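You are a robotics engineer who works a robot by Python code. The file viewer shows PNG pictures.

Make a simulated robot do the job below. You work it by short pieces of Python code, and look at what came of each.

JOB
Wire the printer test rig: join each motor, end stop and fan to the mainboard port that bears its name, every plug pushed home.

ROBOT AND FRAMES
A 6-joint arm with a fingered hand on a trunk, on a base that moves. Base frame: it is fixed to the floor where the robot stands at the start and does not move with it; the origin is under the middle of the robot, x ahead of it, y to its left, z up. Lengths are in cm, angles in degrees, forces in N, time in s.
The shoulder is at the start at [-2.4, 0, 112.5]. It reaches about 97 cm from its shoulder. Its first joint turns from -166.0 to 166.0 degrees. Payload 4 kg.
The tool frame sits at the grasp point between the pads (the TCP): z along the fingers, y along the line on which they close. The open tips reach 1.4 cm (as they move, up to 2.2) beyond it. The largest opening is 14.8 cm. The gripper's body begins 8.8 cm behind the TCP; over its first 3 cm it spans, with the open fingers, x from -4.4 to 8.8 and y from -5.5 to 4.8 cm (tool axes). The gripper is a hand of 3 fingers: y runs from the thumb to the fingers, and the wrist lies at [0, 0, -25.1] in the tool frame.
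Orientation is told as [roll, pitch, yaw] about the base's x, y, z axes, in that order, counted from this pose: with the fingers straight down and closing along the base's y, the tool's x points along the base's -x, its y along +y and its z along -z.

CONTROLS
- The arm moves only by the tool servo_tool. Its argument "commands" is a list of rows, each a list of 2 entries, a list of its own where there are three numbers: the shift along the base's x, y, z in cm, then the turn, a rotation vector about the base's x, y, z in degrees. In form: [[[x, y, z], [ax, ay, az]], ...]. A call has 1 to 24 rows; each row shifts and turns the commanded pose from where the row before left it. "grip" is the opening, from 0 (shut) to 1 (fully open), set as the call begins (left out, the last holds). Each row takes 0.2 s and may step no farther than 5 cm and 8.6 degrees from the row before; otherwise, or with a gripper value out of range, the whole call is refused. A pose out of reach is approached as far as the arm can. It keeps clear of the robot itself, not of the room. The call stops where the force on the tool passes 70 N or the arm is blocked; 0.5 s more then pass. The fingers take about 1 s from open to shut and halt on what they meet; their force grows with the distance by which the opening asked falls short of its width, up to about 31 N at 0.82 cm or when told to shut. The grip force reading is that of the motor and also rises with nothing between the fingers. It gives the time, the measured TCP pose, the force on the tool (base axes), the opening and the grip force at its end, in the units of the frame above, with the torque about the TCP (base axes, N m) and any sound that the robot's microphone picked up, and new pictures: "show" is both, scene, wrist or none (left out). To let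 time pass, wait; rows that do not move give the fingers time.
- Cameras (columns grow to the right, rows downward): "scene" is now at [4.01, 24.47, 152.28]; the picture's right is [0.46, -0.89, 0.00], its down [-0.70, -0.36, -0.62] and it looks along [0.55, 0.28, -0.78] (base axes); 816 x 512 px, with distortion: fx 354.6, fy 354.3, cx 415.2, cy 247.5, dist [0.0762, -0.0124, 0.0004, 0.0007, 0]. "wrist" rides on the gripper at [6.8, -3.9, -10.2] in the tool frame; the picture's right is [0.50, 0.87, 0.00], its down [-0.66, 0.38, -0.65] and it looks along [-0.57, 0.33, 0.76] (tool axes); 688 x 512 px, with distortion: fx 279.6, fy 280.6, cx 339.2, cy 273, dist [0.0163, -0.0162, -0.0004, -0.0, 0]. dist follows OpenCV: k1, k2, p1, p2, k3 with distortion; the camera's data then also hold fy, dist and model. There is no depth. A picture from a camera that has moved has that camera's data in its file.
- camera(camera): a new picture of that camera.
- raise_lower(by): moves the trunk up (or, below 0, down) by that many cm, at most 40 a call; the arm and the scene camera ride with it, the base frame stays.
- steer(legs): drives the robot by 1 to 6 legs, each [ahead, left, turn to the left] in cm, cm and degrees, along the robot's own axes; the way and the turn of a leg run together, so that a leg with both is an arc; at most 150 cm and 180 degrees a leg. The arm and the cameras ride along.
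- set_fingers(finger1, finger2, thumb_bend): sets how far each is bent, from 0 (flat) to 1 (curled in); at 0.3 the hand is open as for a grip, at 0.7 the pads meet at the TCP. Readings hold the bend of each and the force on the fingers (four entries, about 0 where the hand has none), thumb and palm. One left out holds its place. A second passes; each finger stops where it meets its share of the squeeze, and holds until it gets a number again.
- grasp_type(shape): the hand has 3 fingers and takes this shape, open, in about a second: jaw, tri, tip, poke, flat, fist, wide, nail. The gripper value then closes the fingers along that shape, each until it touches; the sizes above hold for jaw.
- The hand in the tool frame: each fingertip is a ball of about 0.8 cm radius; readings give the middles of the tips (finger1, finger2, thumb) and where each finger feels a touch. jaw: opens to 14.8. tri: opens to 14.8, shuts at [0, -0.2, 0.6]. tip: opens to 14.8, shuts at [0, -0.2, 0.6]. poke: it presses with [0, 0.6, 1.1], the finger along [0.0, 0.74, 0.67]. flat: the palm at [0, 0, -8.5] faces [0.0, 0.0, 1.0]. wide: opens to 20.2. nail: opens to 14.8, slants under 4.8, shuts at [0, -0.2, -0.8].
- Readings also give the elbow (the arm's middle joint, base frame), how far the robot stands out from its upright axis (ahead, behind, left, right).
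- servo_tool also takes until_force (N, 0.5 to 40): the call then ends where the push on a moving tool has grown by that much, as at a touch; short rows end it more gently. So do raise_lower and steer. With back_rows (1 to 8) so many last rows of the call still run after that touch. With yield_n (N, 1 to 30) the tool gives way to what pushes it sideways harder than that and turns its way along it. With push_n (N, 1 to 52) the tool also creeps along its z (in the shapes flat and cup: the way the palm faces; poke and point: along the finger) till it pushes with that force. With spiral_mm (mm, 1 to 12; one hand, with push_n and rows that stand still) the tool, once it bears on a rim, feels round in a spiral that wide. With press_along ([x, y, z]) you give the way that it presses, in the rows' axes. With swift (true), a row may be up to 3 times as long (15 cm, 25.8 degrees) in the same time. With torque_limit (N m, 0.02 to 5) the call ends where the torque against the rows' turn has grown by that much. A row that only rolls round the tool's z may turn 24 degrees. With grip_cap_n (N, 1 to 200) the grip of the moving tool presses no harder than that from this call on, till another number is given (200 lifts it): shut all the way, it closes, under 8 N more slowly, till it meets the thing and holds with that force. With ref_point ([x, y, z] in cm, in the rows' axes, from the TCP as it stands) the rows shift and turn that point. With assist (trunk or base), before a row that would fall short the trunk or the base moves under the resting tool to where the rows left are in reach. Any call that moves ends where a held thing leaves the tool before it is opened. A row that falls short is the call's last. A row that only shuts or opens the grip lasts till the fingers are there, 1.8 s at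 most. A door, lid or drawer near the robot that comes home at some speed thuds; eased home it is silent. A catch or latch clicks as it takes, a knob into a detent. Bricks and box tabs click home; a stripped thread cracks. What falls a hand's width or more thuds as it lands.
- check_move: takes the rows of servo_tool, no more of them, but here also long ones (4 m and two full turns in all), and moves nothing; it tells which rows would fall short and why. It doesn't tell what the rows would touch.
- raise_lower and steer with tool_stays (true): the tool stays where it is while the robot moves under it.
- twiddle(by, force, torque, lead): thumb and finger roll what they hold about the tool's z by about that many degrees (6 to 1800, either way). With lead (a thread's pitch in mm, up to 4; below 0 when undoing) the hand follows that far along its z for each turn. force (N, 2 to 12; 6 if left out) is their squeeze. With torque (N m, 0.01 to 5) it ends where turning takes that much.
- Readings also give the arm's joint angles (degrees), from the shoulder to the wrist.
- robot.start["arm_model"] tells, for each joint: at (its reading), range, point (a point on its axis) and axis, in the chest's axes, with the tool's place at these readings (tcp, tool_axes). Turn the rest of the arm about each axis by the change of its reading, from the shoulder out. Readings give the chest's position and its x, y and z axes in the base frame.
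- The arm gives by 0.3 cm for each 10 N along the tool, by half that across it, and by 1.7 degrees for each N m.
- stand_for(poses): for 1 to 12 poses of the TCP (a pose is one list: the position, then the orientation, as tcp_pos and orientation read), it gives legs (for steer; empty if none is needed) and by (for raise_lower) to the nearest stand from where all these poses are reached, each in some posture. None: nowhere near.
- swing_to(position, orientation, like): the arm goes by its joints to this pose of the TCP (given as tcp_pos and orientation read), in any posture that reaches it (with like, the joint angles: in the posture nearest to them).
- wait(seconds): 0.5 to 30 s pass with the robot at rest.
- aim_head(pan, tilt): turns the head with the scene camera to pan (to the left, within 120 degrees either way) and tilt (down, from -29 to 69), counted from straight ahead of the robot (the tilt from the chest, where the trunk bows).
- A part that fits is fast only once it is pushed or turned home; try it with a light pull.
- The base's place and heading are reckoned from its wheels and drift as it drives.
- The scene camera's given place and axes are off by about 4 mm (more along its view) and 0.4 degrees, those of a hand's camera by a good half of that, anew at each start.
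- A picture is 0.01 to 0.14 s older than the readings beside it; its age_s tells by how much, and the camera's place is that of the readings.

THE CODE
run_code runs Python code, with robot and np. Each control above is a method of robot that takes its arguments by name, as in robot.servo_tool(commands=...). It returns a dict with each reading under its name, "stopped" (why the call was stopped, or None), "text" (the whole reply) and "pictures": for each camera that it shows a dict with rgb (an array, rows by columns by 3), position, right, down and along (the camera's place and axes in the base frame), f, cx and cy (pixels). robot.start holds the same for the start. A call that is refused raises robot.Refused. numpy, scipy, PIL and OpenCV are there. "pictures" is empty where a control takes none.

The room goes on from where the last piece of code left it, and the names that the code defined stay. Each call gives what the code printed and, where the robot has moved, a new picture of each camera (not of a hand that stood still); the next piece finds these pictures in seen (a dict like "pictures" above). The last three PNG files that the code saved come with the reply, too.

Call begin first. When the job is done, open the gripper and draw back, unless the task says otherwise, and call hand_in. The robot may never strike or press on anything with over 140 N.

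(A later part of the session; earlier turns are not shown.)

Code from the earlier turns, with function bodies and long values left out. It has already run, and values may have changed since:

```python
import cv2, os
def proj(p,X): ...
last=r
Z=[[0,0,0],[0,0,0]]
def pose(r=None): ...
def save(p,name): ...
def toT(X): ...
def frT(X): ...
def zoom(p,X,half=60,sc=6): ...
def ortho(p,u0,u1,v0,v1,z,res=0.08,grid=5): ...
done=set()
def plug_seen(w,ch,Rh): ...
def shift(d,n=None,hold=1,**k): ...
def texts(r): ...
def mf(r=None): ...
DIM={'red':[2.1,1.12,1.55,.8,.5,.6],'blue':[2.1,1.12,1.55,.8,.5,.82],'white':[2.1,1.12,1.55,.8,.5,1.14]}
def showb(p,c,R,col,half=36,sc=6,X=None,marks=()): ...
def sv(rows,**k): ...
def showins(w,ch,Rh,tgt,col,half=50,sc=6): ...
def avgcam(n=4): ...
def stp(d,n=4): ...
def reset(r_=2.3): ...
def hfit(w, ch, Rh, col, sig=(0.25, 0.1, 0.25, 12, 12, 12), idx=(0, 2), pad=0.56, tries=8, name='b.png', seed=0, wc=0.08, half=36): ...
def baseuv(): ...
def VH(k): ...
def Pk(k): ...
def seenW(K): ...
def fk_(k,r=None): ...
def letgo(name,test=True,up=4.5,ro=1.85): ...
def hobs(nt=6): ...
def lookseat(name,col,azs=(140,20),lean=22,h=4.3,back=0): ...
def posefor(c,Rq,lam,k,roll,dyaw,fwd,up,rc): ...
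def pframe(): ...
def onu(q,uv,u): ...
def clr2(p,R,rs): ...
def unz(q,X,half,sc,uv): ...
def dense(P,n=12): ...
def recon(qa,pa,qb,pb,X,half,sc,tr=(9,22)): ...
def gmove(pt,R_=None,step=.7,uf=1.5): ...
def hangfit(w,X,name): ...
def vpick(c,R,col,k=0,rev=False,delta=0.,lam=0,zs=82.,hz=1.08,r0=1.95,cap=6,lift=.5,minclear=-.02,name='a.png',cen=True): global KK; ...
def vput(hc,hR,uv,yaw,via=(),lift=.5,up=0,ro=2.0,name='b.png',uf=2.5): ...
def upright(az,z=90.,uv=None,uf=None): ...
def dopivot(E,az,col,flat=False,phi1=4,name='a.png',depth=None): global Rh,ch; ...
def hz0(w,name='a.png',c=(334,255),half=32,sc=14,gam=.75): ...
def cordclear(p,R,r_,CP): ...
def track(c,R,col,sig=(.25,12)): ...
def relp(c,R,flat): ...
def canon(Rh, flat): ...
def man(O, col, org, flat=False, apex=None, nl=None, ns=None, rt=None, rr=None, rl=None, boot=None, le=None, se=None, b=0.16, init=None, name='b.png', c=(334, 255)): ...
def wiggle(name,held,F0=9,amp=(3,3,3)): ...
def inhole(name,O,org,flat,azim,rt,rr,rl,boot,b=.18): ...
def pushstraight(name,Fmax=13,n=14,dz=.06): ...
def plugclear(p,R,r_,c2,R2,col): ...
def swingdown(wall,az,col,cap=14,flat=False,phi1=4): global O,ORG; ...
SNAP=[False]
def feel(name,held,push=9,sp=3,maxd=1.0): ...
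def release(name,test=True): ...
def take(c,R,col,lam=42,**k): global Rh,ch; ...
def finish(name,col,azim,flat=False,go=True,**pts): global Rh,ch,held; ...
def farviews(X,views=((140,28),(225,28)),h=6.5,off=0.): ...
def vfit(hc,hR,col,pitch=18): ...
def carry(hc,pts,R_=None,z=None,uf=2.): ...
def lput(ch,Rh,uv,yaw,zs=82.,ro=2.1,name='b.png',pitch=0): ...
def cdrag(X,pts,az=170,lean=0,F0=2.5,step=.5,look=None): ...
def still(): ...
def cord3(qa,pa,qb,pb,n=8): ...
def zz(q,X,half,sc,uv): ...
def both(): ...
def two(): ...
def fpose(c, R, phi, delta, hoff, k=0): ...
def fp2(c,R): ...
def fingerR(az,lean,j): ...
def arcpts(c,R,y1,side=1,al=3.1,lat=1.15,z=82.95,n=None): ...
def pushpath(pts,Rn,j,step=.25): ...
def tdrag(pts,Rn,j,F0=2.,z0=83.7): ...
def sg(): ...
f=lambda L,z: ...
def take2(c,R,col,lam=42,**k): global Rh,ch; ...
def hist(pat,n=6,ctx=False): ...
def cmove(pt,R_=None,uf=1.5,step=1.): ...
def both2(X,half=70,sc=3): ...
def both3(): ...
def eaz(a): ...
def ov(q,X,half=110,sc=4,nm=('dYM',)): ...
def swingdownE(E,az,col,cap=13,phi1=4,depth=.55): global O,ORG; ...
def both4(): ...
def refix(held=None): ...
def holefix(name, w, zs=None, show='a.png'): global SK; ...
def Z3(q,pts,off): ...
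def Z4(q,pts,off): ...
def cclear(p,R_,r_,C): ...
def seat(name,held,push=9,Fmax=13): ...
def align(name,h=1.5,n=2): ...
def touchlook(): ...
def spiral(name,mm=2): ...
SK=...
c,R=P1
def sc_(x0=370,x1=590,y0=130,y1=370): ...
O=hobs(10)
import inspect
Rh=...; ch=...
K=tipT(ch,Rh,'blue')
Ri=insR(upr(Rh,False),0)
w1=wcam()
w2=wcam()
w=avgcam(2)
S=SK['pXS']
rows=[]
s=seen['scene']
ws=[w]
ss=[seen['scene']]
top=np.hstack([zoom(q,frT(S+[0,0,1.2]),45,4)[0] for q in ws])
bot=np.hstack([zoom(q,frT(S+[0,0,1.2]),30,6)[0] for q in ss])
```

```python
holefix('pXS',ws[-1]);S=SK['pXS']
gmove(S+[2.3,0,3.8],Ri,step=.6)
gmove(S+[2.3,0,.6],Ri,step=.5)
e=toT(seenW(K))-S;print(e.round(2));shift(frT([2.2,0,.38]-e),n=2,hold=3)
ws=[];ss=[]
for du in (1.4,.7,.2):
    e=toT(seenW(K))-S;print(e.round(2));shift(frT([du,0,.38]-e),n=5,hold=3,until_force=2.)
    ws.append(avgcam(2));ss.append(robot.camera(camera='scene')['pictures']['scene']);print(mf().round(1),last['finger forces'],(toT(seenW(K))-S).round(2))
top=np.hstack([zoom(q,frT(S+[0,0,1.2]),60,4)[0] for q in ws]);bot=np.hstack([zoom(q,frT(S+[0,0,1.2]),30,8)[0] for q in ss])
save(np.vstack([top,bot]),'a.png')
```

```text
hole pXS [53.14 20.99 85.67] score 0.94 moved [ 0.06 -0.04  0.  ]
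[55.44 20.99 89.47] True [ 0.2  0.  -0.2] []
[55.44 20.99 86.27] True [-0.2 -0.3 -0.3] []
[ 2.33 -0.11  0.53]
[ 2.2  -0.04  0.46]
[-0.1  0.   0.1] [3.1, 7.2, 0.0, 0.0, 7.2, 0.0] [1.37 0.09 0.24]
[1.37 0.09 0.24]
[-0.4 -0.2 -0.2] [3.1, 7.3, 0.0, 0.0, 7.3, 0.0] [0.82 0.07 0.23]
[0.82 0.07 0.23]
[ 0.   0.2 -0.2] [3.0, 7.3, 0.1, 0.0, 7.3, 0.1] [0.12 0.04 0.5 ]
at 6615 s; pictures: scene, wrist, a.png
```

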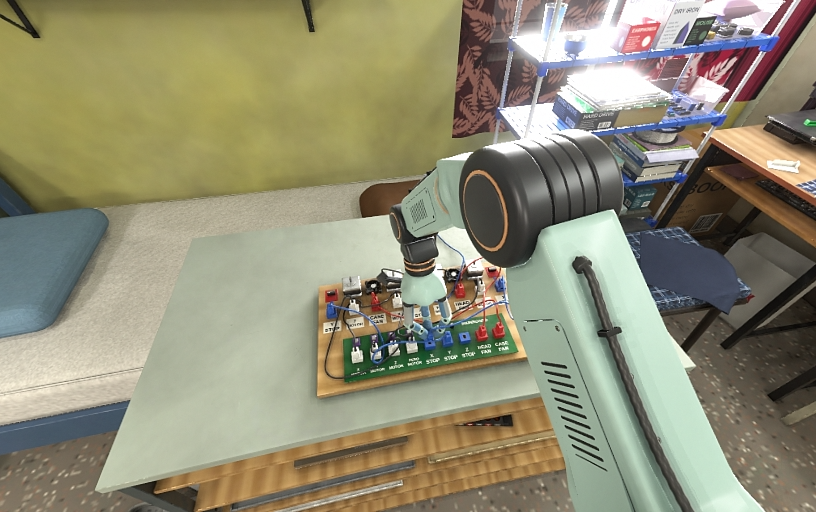

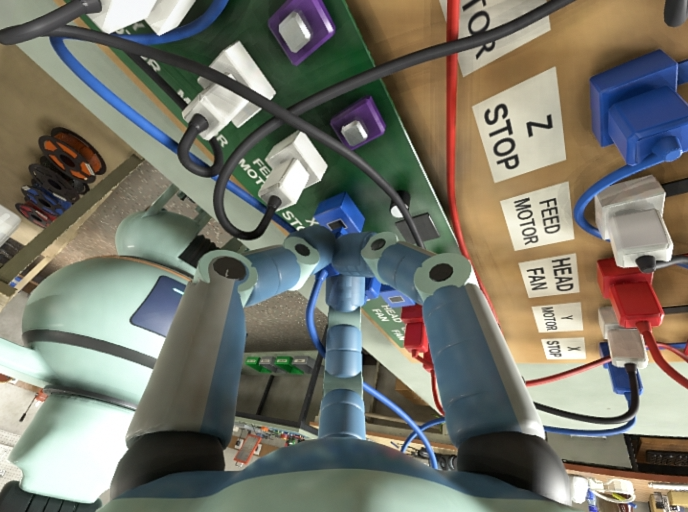

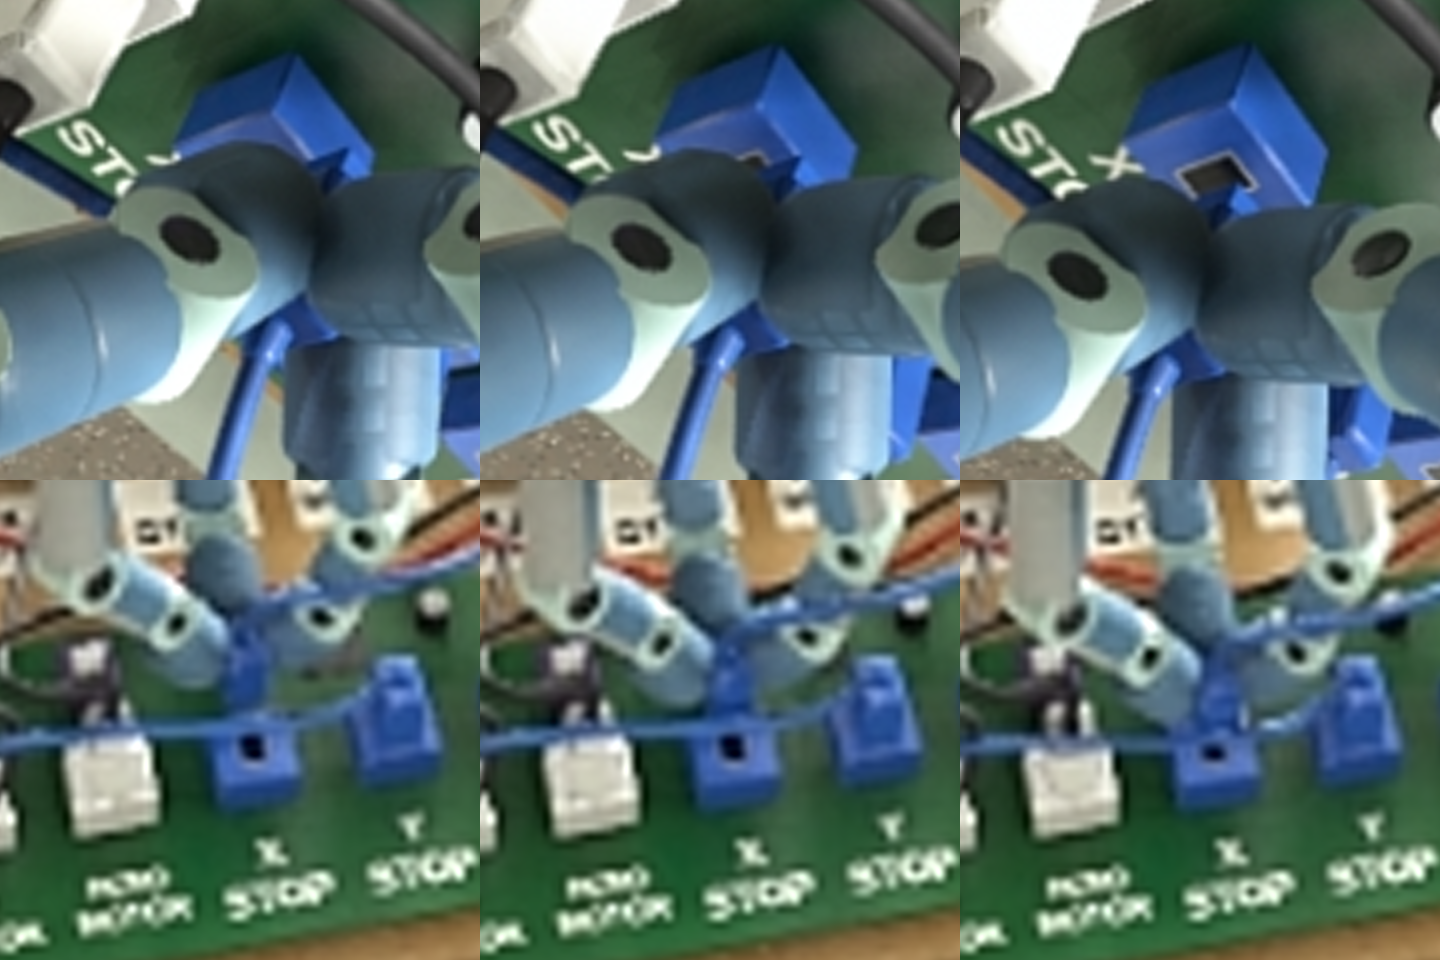

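```python
e=toT(seenW(K))-S;shift(frT([0.03,0,.3]-e)*[1,1,.8],n=2,hold=3,until_force=2.)
w=avgcam(2);print((toT(seenW(K))-S).round(2),mf().round(1));a=showins(w,ch,Rh,S,'blue',36,8)
s=robot.camera(camera='scene')['pictures']['scene']
save(np.hstack([a,zoom(s,frT(S+[0,0,1.2]),24,12)[0]]),'a.png')
```

```text
[ 0.02 -0.16  0.37] [ 0.1 -0.3  0. ]
at 6616 s; pictures: scene, wrist, a.png
```

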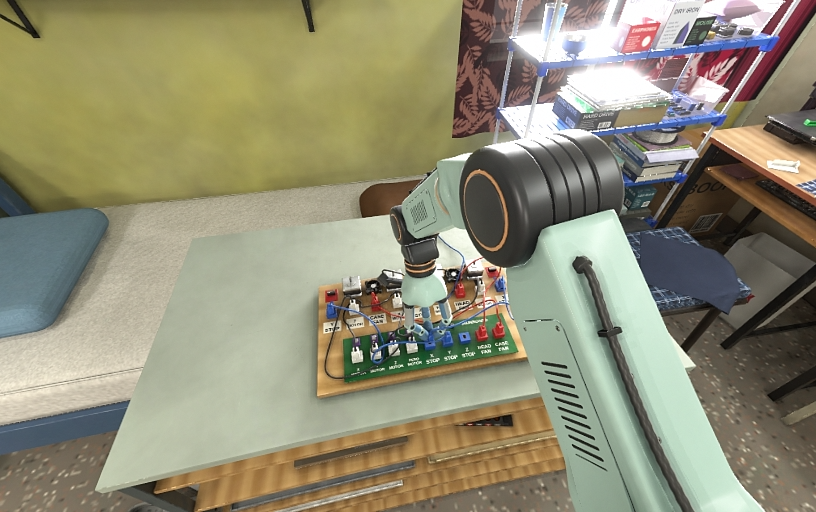

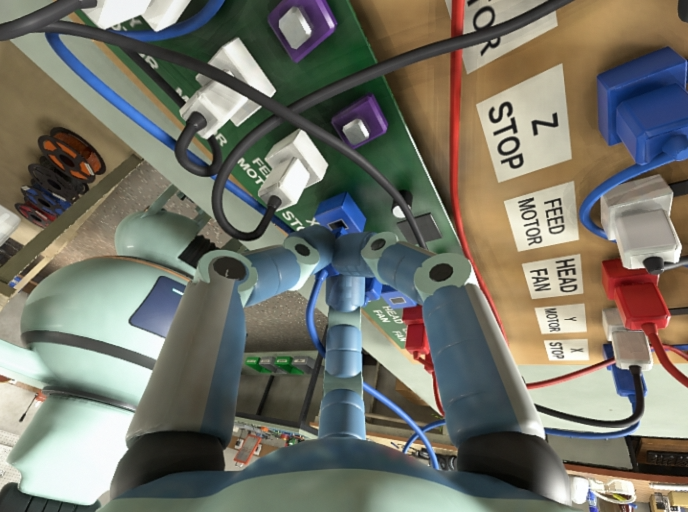

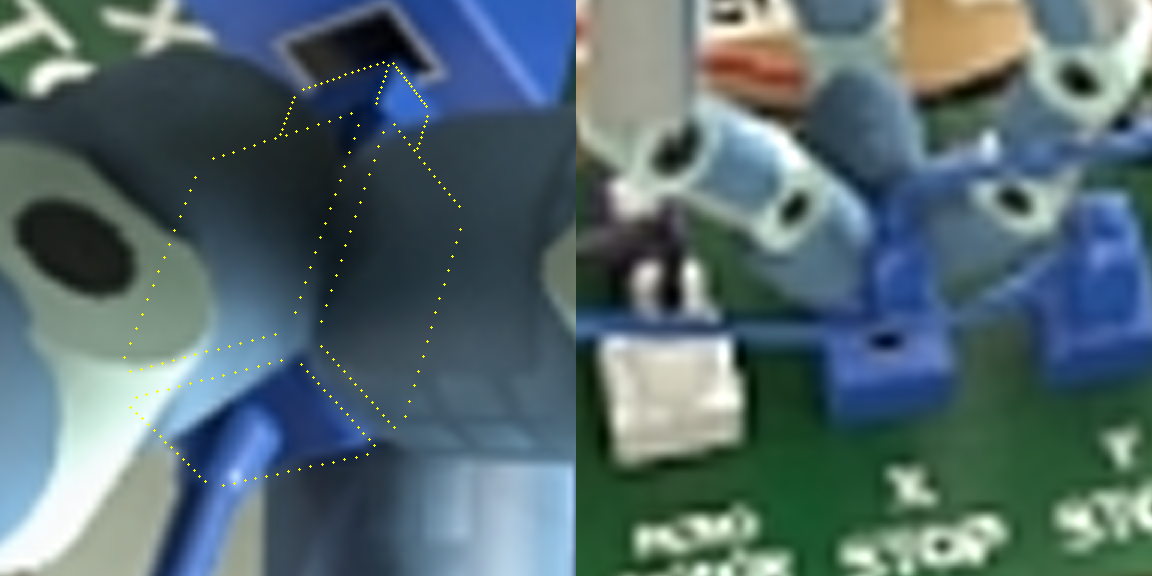

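```python
shift(frT([0,.11,0]),n=1,hold=3);print((toT(seenW(K))-S).round(2))
F,im=touchlook();print(F.round(1),(toT(seenW(K))-S).round(2),last['finger forces'])
s=robot.camera(camera='scene')['pictures']['scene']
save(np.hstack([im,zoom(s,frT(S+[0,0,1.2]),24,12)[0]]),'a.png')
```

```text
[ 0.02 -0.04  0.39]
[0.5 0.5 1.6] [-0.01  0.1  -0.02] [3.2, 7.4, 0.0, 0.2, 7.6, 0.1]
at 6622 s; pictures: scene, wrist, a.png
```

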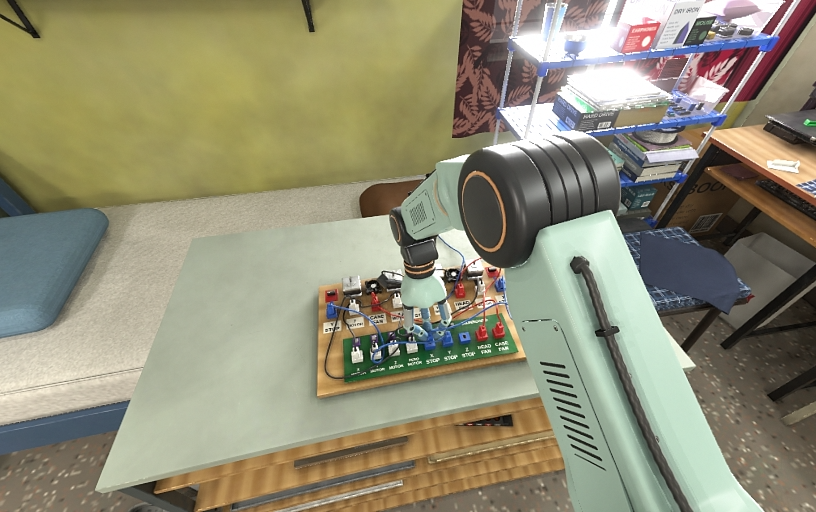

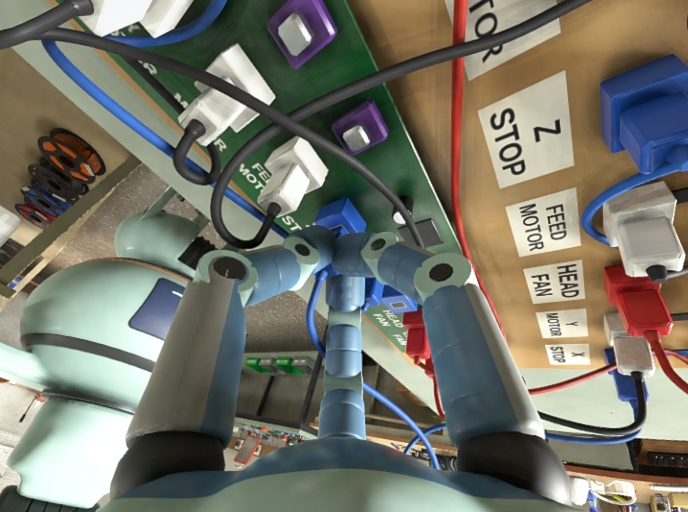

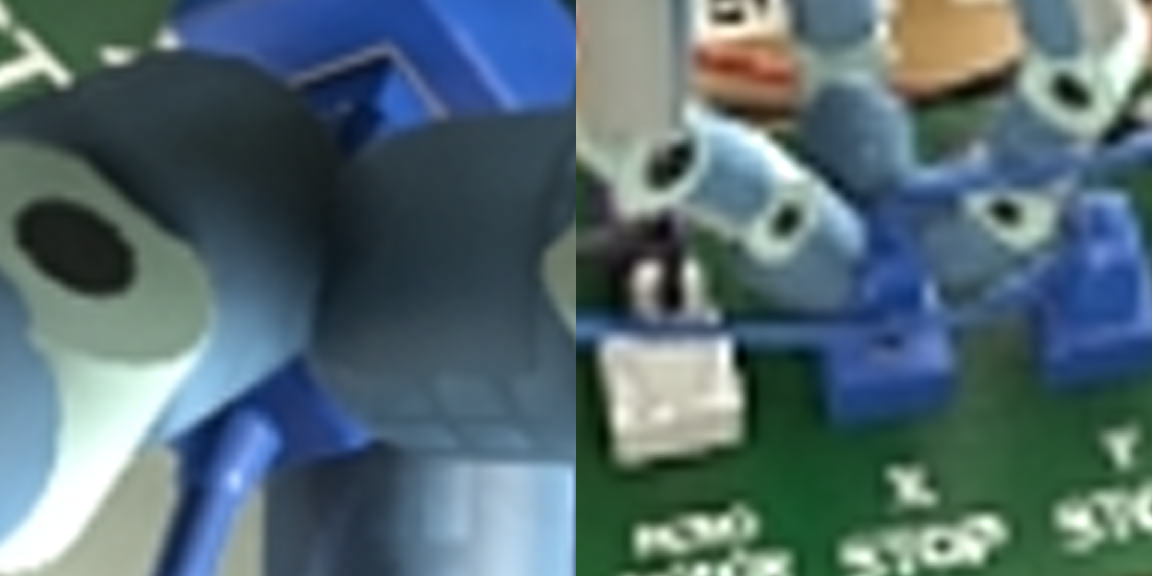

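```python
im=spiral('pXS');print(SNAP,last['finger forces'])
s=robot.camera(camera='scene')['pictures']['scene']
save(np.hstack([im,zoom(s,frT(S+[0,0,1.2]),24,12)[0]]),'a.png')
```

```text
[]
[ 0.24  0.06 -0.64] [1.4 0.8 5. ]
tips [[0.25, -0.06, 0.21], [-0.4, 1.28, 0.53], [-0.42, -0.75, 0.5]] touch [[-0.24, 0.1, 0.46], [-0.41, 0.69, 0.48], [-0.42, -0.44, 0.58]] ff [7.1, 11.2, 13.1] gf 11.9 F [1.4 0.8 5. ]
[False] [7.1, 11.2, 0.1, 0.0, 13.1, 0.0]
at 6640 s; pictures: scene, wrist, a.png
```

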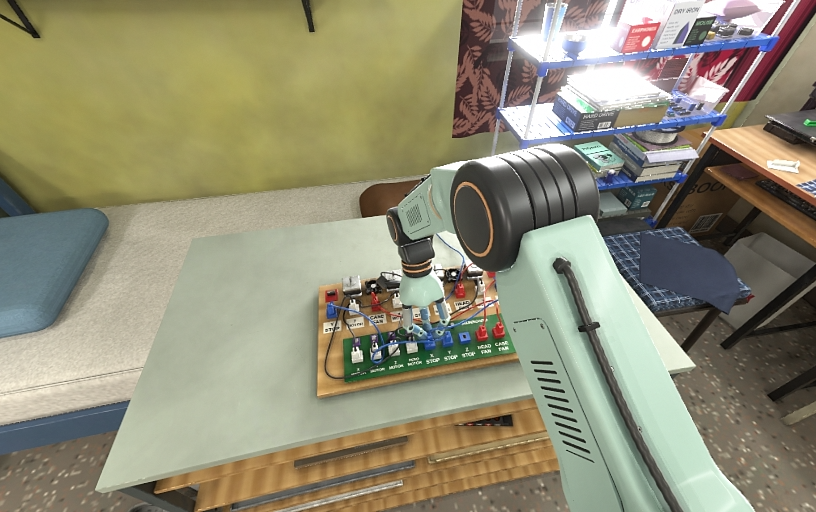

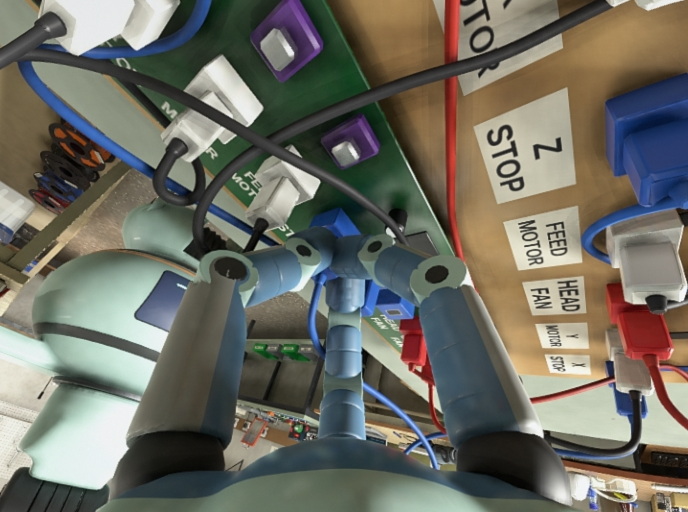

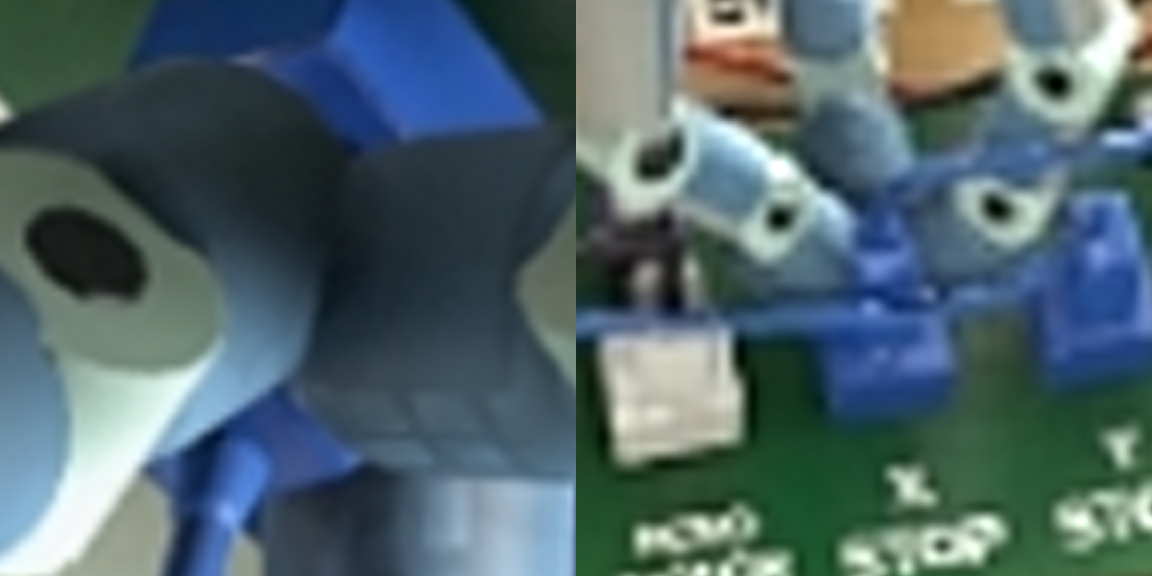

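```python
print(last['text'][:1500])
w=avgcam(2);save(showb(w,*plug_seen(w,ch,Rh),'blue',50,7),'a.png')
print(np.round(pose()[1]@Ri.T,3))
```

```text
clock: 6639.6
tcp_pos: [40.74, 41.97, 87.74]
orientation: [-6.3, -21.3, -127.4]
contact_force: [1.1, 2.3, 4.9]
mean force: [0.89, 1.31, 5.04]
wrist_torque: [-0.03, 0.07, -0.01]
gripper_width: 0.7
finger_force: 11.9
shape: jaw
bend: [0.73, 0.68, 0.68]
finger forces: [7.1, 11.2, 0.1, 0.0, 13.1, 0.0]
fingertips: [[0.25, 0.07, 0.21], [-0.99, 0.91, 0.53], [0.01, -0.86, 0.5]]
touch: [[-0.26, -0.03, 0.46], [-0.7, 0.39, 0.48], [-0.14, -0.59, 0.58]]
joint angles: [-12.1, 44.1, 0.0, 86.0, -1.2, 65.0, 76.2]
elbow: [27.81, 31.19, 133.55]
joints allow a turn about the tool's z of: [90.0, -240.0]
trunk travel left (down, up): [-28.1, 3.6]
robot x, y, heading: [4.15, 13.78, 24.4]
stands out: [60.1, 27.3, 34.8, 26.0]
chest position: [-0.68, 11.65, 113.55]
chest axes: [[0.9022, 0.4127, -0.1251], [-0.416, 0.9094, -0.0001], [0.1137, 0.0521, 0.9921]]
head pan, tilt: [-10.0, 45.0]
[[ 1.    0.    0.04]
 [-0.    1.    0.04]
 [-0.04 -0.04  1.  ]]
at 6643 s; pictures: a.png
```

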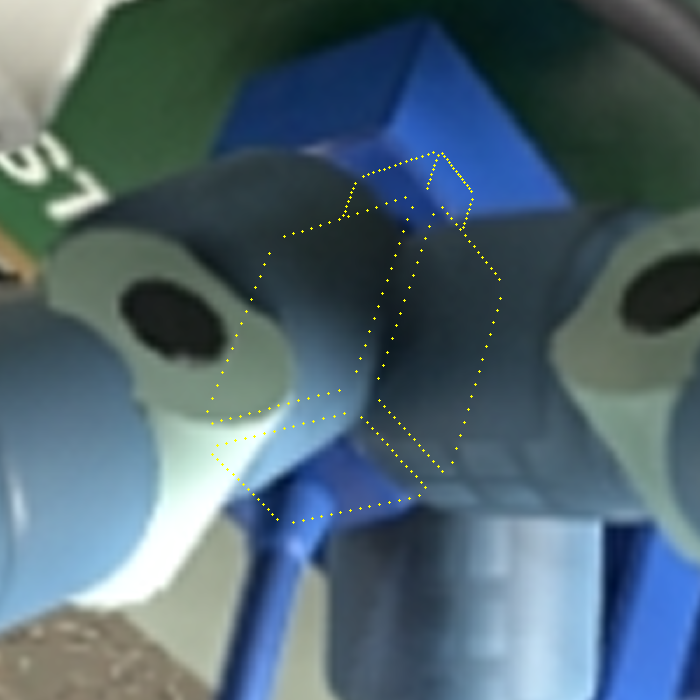

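```python
for p in ('O,ORG','ORG='):
    hist(p) if False else None
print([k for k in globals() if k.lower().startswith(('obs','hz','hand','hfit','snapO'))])
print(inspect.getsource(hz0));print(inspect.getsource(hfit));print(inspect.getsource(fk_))
hist('ORG=')
```

```text
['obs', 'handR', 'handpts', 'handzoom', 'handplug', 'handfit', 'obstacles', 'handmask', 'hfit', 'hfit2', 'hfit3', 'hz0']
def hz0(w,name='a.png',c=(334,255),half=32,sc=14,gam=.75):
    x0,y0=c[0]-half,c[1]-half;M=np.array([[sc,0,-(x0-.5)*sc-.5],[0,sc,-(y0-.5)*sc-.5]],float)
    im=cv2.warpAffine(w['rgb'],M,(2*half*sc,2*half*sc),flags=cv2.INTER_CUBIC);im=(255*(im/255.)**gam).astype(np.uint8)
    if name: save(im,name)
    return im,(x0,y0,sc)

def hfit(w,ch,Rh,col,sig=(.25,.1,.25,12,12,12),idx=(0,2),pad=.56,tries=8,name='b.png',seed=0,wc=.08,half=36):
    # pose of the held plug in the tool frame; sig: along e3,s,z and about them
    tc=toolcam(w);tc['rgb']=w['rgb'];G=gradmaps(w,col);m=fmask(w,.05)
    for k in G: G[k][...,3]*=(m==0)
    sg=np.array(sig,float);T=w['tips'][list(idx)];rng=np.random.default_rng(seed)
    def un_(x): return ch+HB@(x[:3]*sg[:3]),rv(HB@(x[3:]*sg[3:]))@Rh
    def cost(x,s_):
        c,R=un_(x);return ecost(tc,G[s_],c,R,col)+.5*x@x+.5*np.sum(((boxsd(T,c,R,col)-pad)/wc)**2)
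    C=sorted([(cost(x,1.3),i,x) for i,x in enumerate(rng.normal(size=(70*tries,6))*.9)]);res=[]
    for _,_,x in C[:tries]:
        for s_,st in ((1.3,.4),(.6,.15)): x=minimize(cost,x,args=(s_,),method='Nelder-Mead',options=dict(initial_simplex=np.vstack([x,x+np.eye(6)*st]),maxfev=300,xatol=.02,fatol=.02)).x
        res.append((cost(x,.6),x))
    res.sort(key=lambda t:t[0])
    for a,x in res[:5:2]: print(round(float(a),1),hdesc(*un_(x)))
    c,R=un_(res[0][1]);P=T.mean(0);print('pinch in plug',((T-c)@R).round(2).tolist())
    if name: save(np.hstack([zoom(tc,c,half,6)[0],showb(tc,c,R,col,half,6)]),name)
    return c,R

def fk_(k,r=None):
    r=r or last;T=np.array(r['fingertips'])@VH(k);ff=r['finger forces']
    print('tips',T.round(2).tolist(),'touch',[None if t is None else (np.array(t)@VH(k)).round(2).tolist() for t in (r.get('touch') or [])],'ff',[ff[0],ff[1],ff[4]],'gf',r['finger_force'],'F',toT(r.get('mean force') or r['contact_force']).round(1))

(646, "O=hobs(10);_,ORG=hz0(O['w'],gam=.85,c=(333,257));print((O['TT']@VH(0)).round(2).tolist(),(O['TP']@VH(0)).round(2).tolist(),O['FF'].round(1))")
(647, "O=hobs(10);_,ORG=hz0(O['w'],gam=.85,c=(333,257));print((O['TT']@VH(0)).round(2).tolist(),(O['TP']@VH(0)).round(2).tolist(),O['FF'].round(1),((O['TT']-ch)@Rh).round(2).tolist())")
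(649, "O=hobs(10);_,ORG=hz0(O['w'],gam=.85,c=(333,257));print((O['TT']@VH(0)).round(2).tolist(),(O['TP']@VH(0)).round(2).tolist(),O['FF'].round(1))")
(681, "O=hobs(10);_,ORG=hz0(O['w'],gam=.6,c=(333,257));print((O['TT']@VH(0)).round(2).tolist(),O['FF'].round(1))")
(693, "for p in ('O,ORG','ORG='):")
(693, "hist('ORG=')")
at 6643 s; pictures: none, as the robot has not moved
```

```python
O0=O
O=hobs(6);_,ORG=hz0(O['w'],gam=.6,c=(333,257));print((O['TT']@VH(0)).round(2).tolist(),(O['TP']@VH(0)).round(2).tolist(),O['FF'].round(1))
print((O0['TT']@VH(0)).round(2).tolist(),(O0['TP']@VH(0)).round(2).tolist(),O0['FF'].round(1))
hz0(O0['w'],'b.png',gam=.6,c=(333,257));
```

```text
[[-0.2, 0.01, 0.4], [-0.37, 0.66, 0.52], [-0.37, -0.48, 0.59]] [[0.25, -0.06, 0.21], [-0.4, 1.28, 0.53], [-0.42, -0.75, 0.5]] [ 7.1 11.2 13.1]
[[-0.09, 0.07, 0.4], [-0.44, 0.73, 0.5], [-0.44, -0.57, 0.6]] [[0.44, -0.04, 0.29], [-0.31, 1.26, 0.65], [-0.49, -0.88, 0.54]] [3.1 7.3 7.4]
at 6647 s; pictures: scene, wrist, a.png, b.png
```

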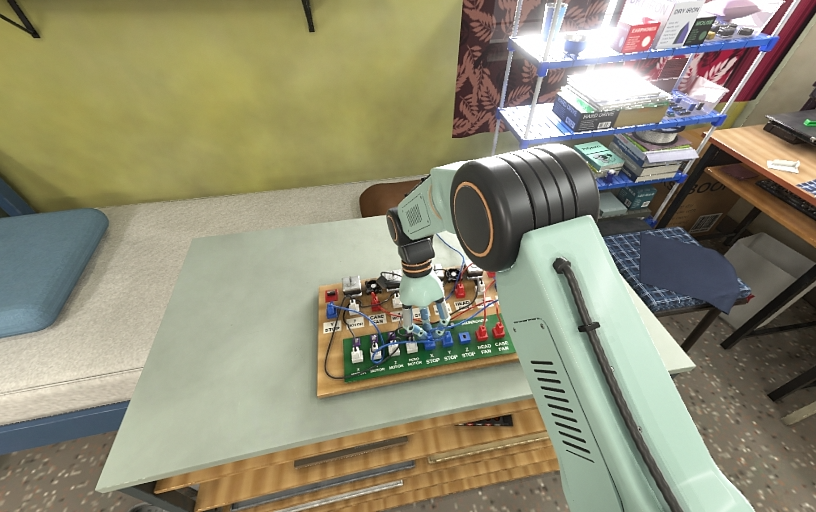

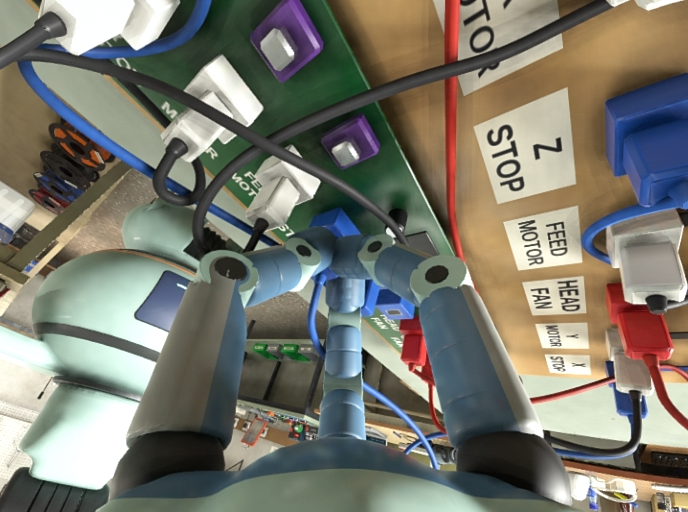

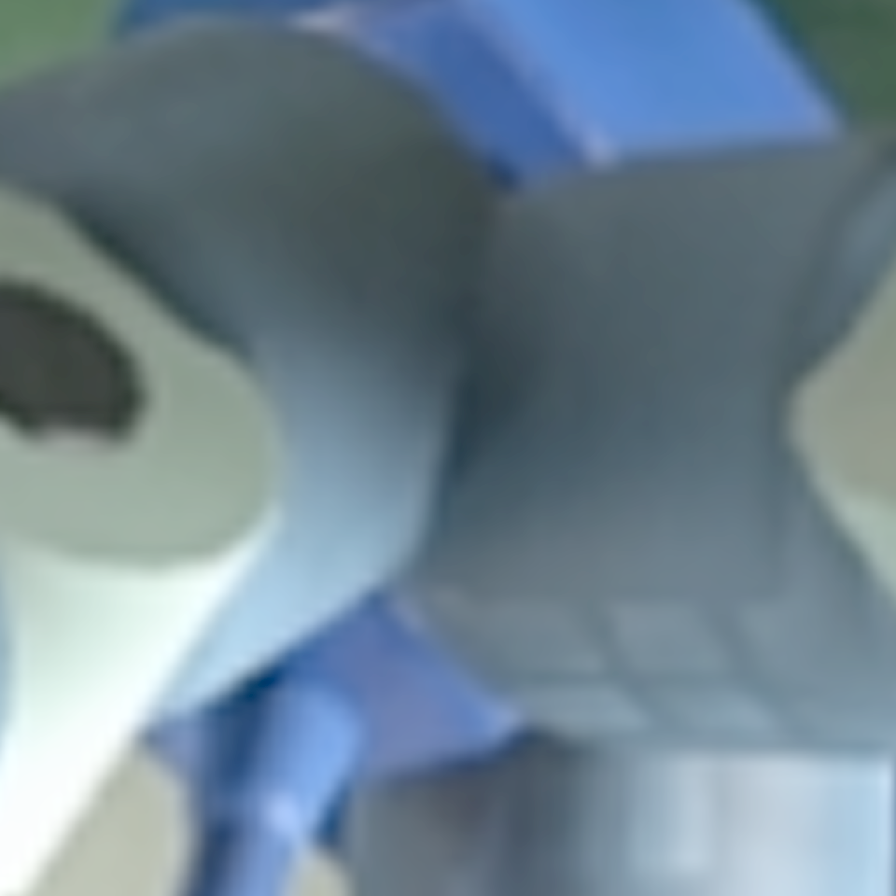

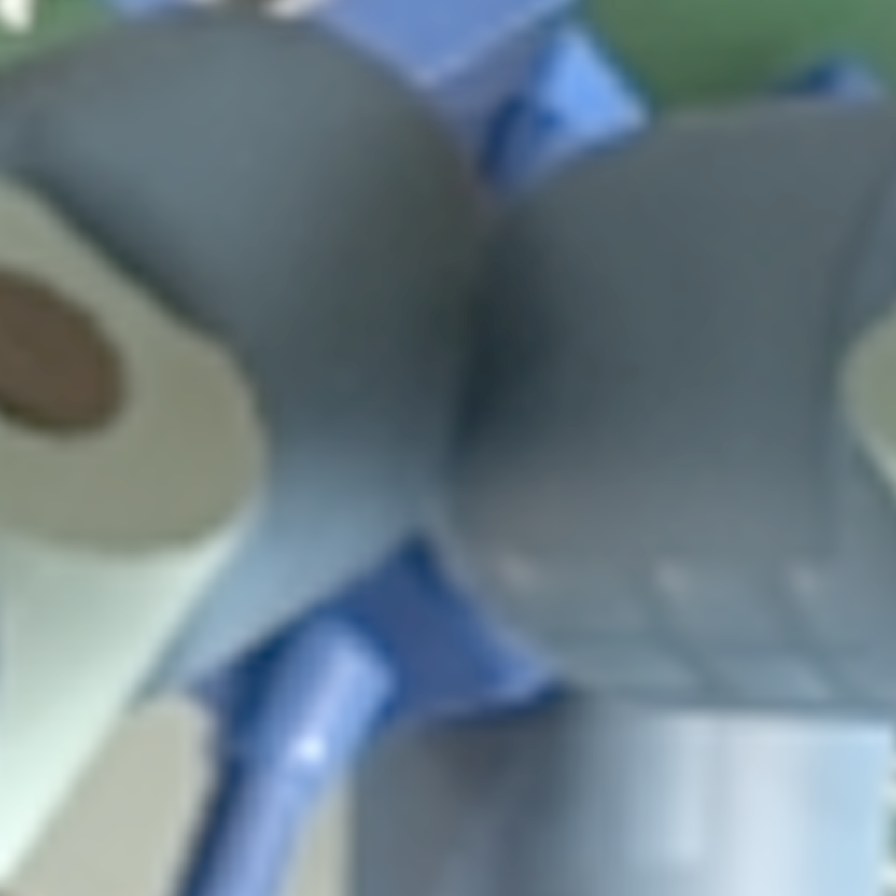

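```python
c2,R2=man(O,'blue',ORG,False,c=(333,257),name='c.png',rt=(385,608),rr=(508,730),boot=(300,722),le=(420,768),se=(172,762),init=(ch,Rh))
w=O['w'];cw,Rw=plug_seen(w,c2,R2);print('nose',(toT(cw+Rw[:,0]*1.85)-S).round(2),'axis',toT(Rw[:,0]).round(2),'centre',(toT(cw)-S).round(2))
cw,Rw=plug_seen(w,ch,Rh);print('old nose',(toT(cw+Rw[:,0]*1.85)-S).round(2),'axis',toT(Rw[:,0]).round(2))
print(DIM['blue'])
```

```text
2.7 {'c': [-0.83, 0.05, 1.09], 'phi': 13.4, 'yaw': -8.4, 'roll': -1.7} tip [-0.4  -0.22  2.87] T [[-0.52, 0.09, 0.78], [-0.54, -0.55, 0.56], [-0.3, 0.57, 0.58]] sd [0.04 0.05 0.04 3.1  2.29 2.94] [-0.7, -0.2, 0.7, 0.8, 0.1, -0.5, -0.6, -0.4, -1.2, -0.8, -0.5, -0.5, -0.3, -0.3, 0.5, -0.2, -0.1]
nose [-0.08  0.25 -0.41] axis [-0.14  0.06 -0.99] centre [0.18 0.14 1.41]
old nose [ 0.24  0.06 -0.64] axis [-0.06 -0.02 -1.  ]
[2.1, 1.17, 1.6, 0.8, 0.5, 0.82]
at 6647 s; pictures: c.png
```

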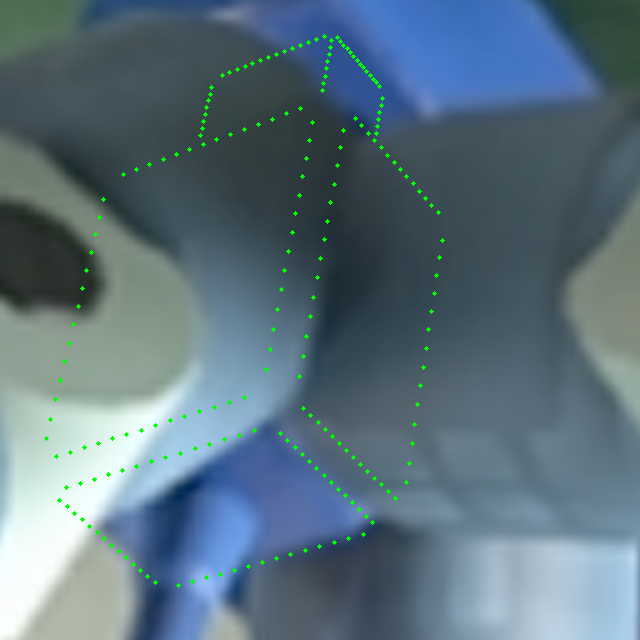

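```python
for i in range(3):
    F=stp([-.07,-.03,.03],3);print(F.round(1),texts(last))
snap=False
for i in range(9):
    F=stp([0,0,-.06],3);t=texts(last);print(F.round(1),t,(toT(seenW(K))-S).round(2))
    if any('snap' in x for x in t): snap=True;break
    if F[2]>10: break
w=avgcam(2);hz0(w,gam=.6,c=(333,257));fk_(0);print(snap)
```

```text
[1.9 0.2 5.4] []
[2.1 1.1 4.9] []
[2.3 2.3 4.3] []
[2.  1.9 4.6] [] [ 0.03 -0.08 -0.67]
[2.4 2.7 6.6] [] [ 0.05 -0.12 -0.7 ]
[2.4 3.2 6.5] ['heard: snap'] [ 0.16 -0.01 -0.68]
tips [[0.25, -0.06, 0.21], [-0.4, 1.28, 0.53], [-0.42, -0.75, 0.5]] touch [[-0.27, -0.03, 0.4], [-0.34, 0.67, 0.52], [-0.49, -0.57, 0.66]] ff [7.5, 10.8, 15.1] gf 11.8 F [2.4 3.2 6.5]
True
at 6652 s; pictures: scene, wrist, a.png
```

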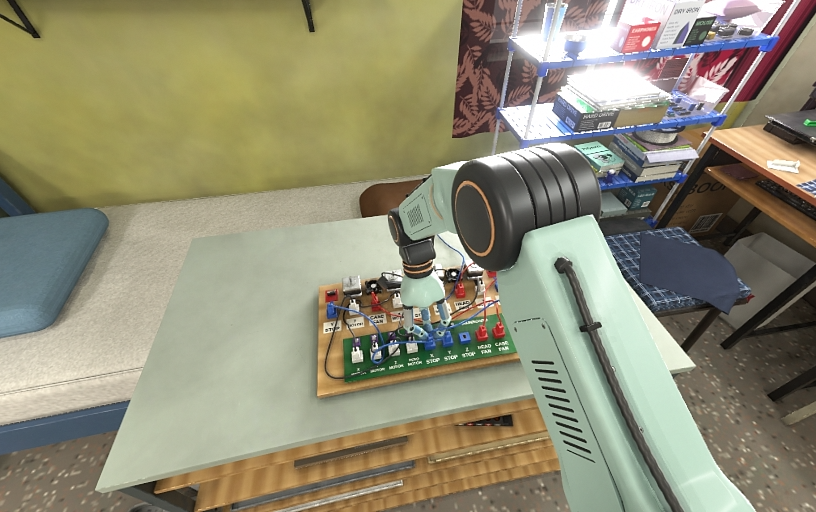

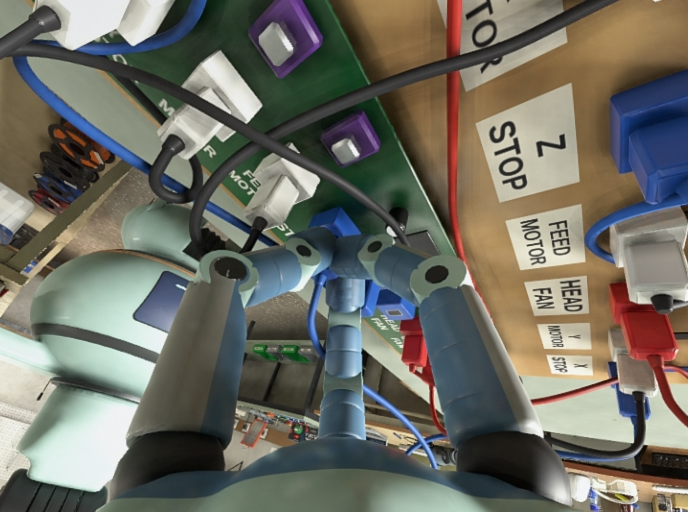

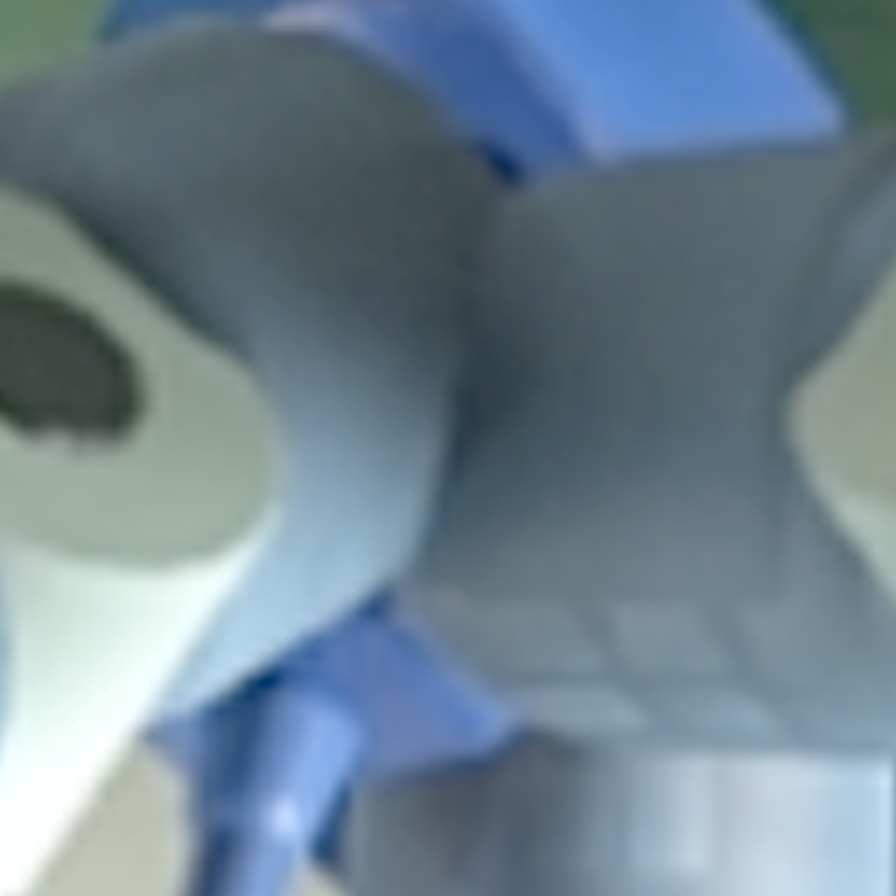

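```python
print(stp([.05,.08,0.03],3).round(1))
ok=letgo('pXS',ro=1.55);print(ok)
r=shift([0,0,4],until_force=2.);print(r['stopped']);reset(2.8)
V,x=lookseat('pXS','blue',azs=(150,235),lean=24,h=5.3);print(x,SK['pXS'],sorted(done))
```

```text
[1.1 0.9 5. ]
push [3.3 1.1 7. ] []
pull [-0.4  0.1 -2.8] []
tips [[1.59, 0.05, 0.57], [-0.96, 1.37, 0.63], [-0.79, -1.35, 0.55]] touch [None, [-0.95, 0.74, 0.55], None] ff [0.0, 0.9, 0.0] gf 0.0 F [ 0.1 -0.8 -1.1]
up None [0.0, 0.1, 0.0, 0.0, 0.0, 0.0]
True
None
seat pXS [(-52, [0.73, -0.47, 0.34, 0.0, 0.05]), (-52, [0.74, -0.45, 0.31, 0.01, 0.05]), (-44, [0.73, -0.78, 0.49, 0.0, 0.02])]
[ 0.73 -0.47  0.34  0.    0.05] [53.14 20.99 85.67] ['dCF', 'dFM', 'dHF', 'dXM', 'dXS', 'dYM', 'dYS', 'dZM', 'dZS', 'pCF', 'pFM', 'pHF', 'pXM', 'pXS', 'pYM', 'pYS', 'pZM']
at 6672 s; pictures: scene, wrist, b.png
```

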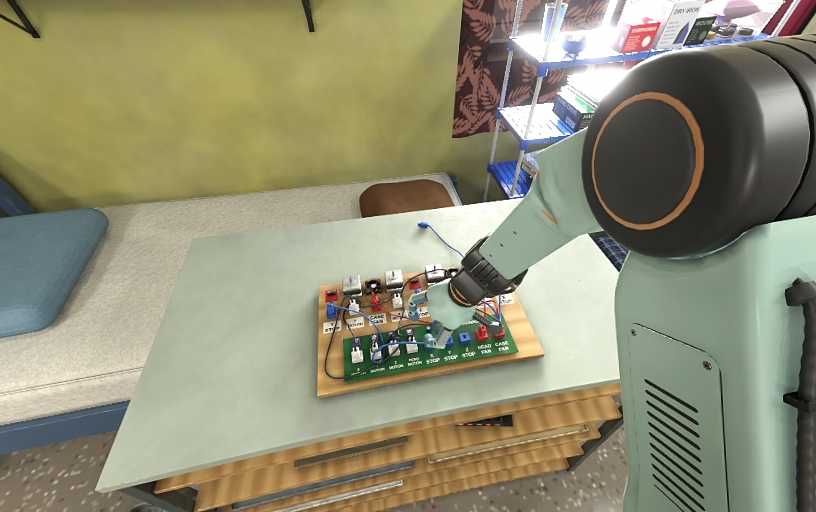

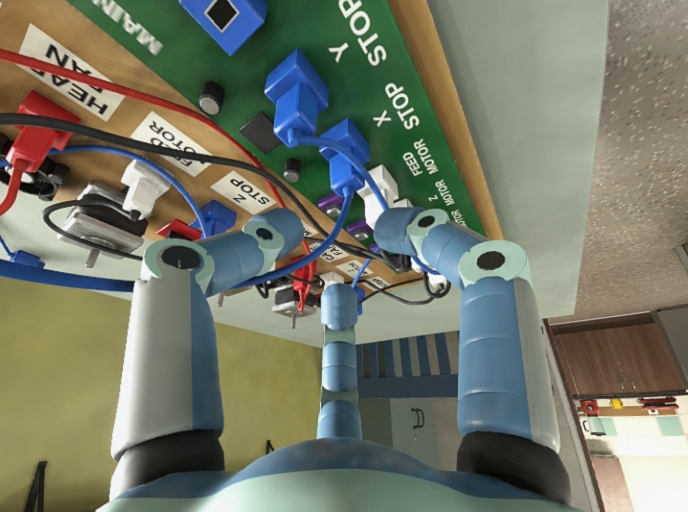

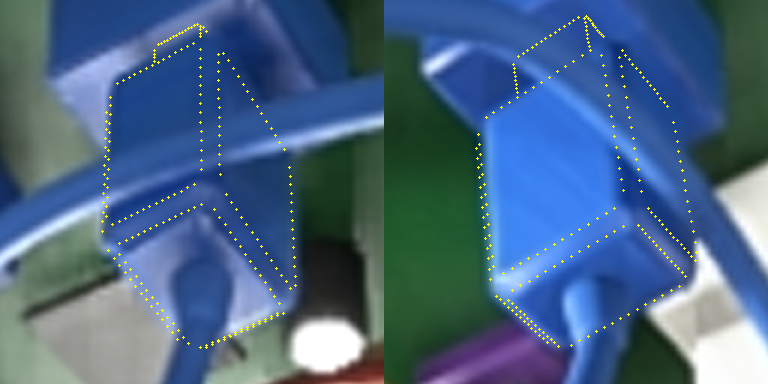

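```python
r=shift([0,0,10],until_force=3.);print(r['stopped'],baseuv())
s=robot.camera(camera='scene')['pictures']['scene'];save(ortho(s,45,102,-10,48,82.5,res=.07),'a.png')
```

```text
None [ 9.49 10.82]
at 6676 s; pictures: scene, wrist, a.png
```

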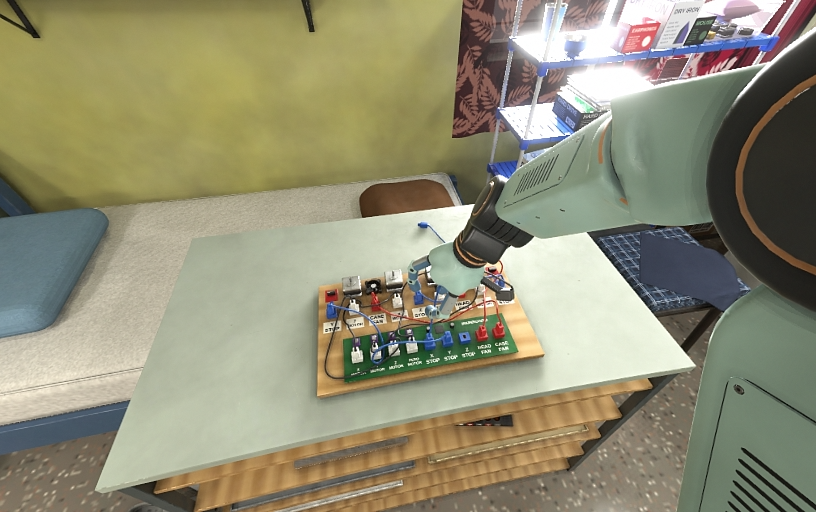

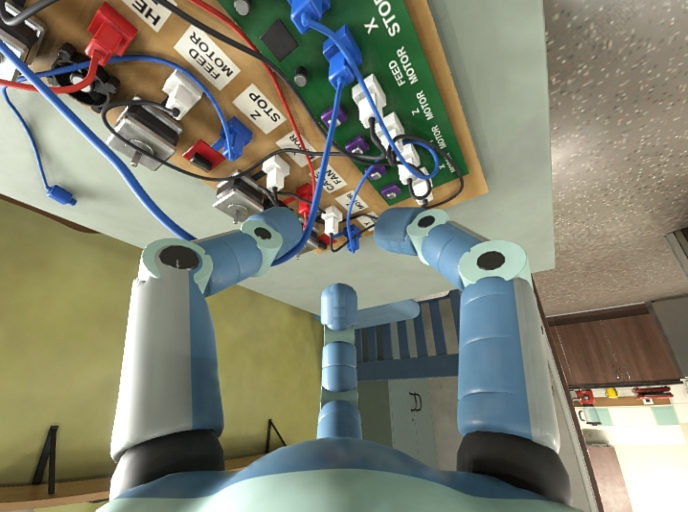

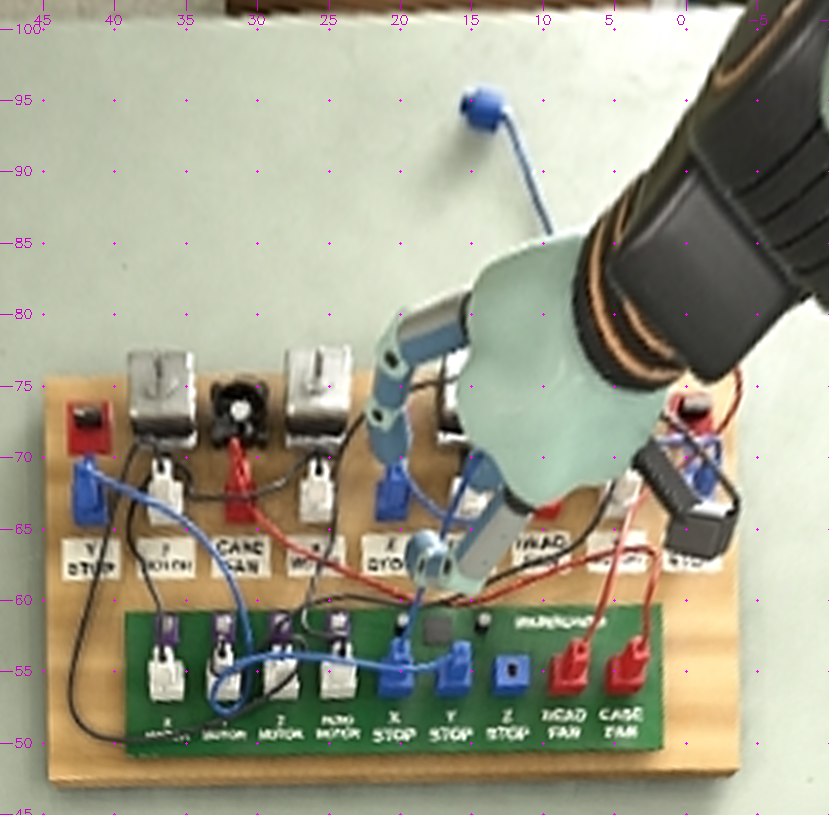

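```python
sv([Z]*3);print(mf().round(1),last['finger forces'],last['touch'],last['bend'])
w=avgcam(2);save(cv2.resize(w['rgb'][130:350,110:440],None,fx=3.5,fy=3.5,interpolation=cv2.INTER_CUBIC),'a.png')
s=robot.camera(camera='scene')['pictures']['scene'];save(cv2.resize(s['rgb'][240:370,380:540],None,fx=6,fy=6,interpolation=cv2.INTER_CUBIC),'b.png')
p,R=pose();print(toT(p),[toT(p+R@np.array(t)).round(1) for t in last['fingertips']],toT(R[:,2]).round(2),toT(w['position']))
```

```text
Traceback (most recent call last):
  File "code699", line 1, in <module>
    sv([Z]*3);print(mf().round(1),last['finger forces'],last['touch'],last['bend'])
                                                        ~~~~^^^^^^^^^
KeyError: 'touch'
at 6677 s; pictures: scene, wrist
```

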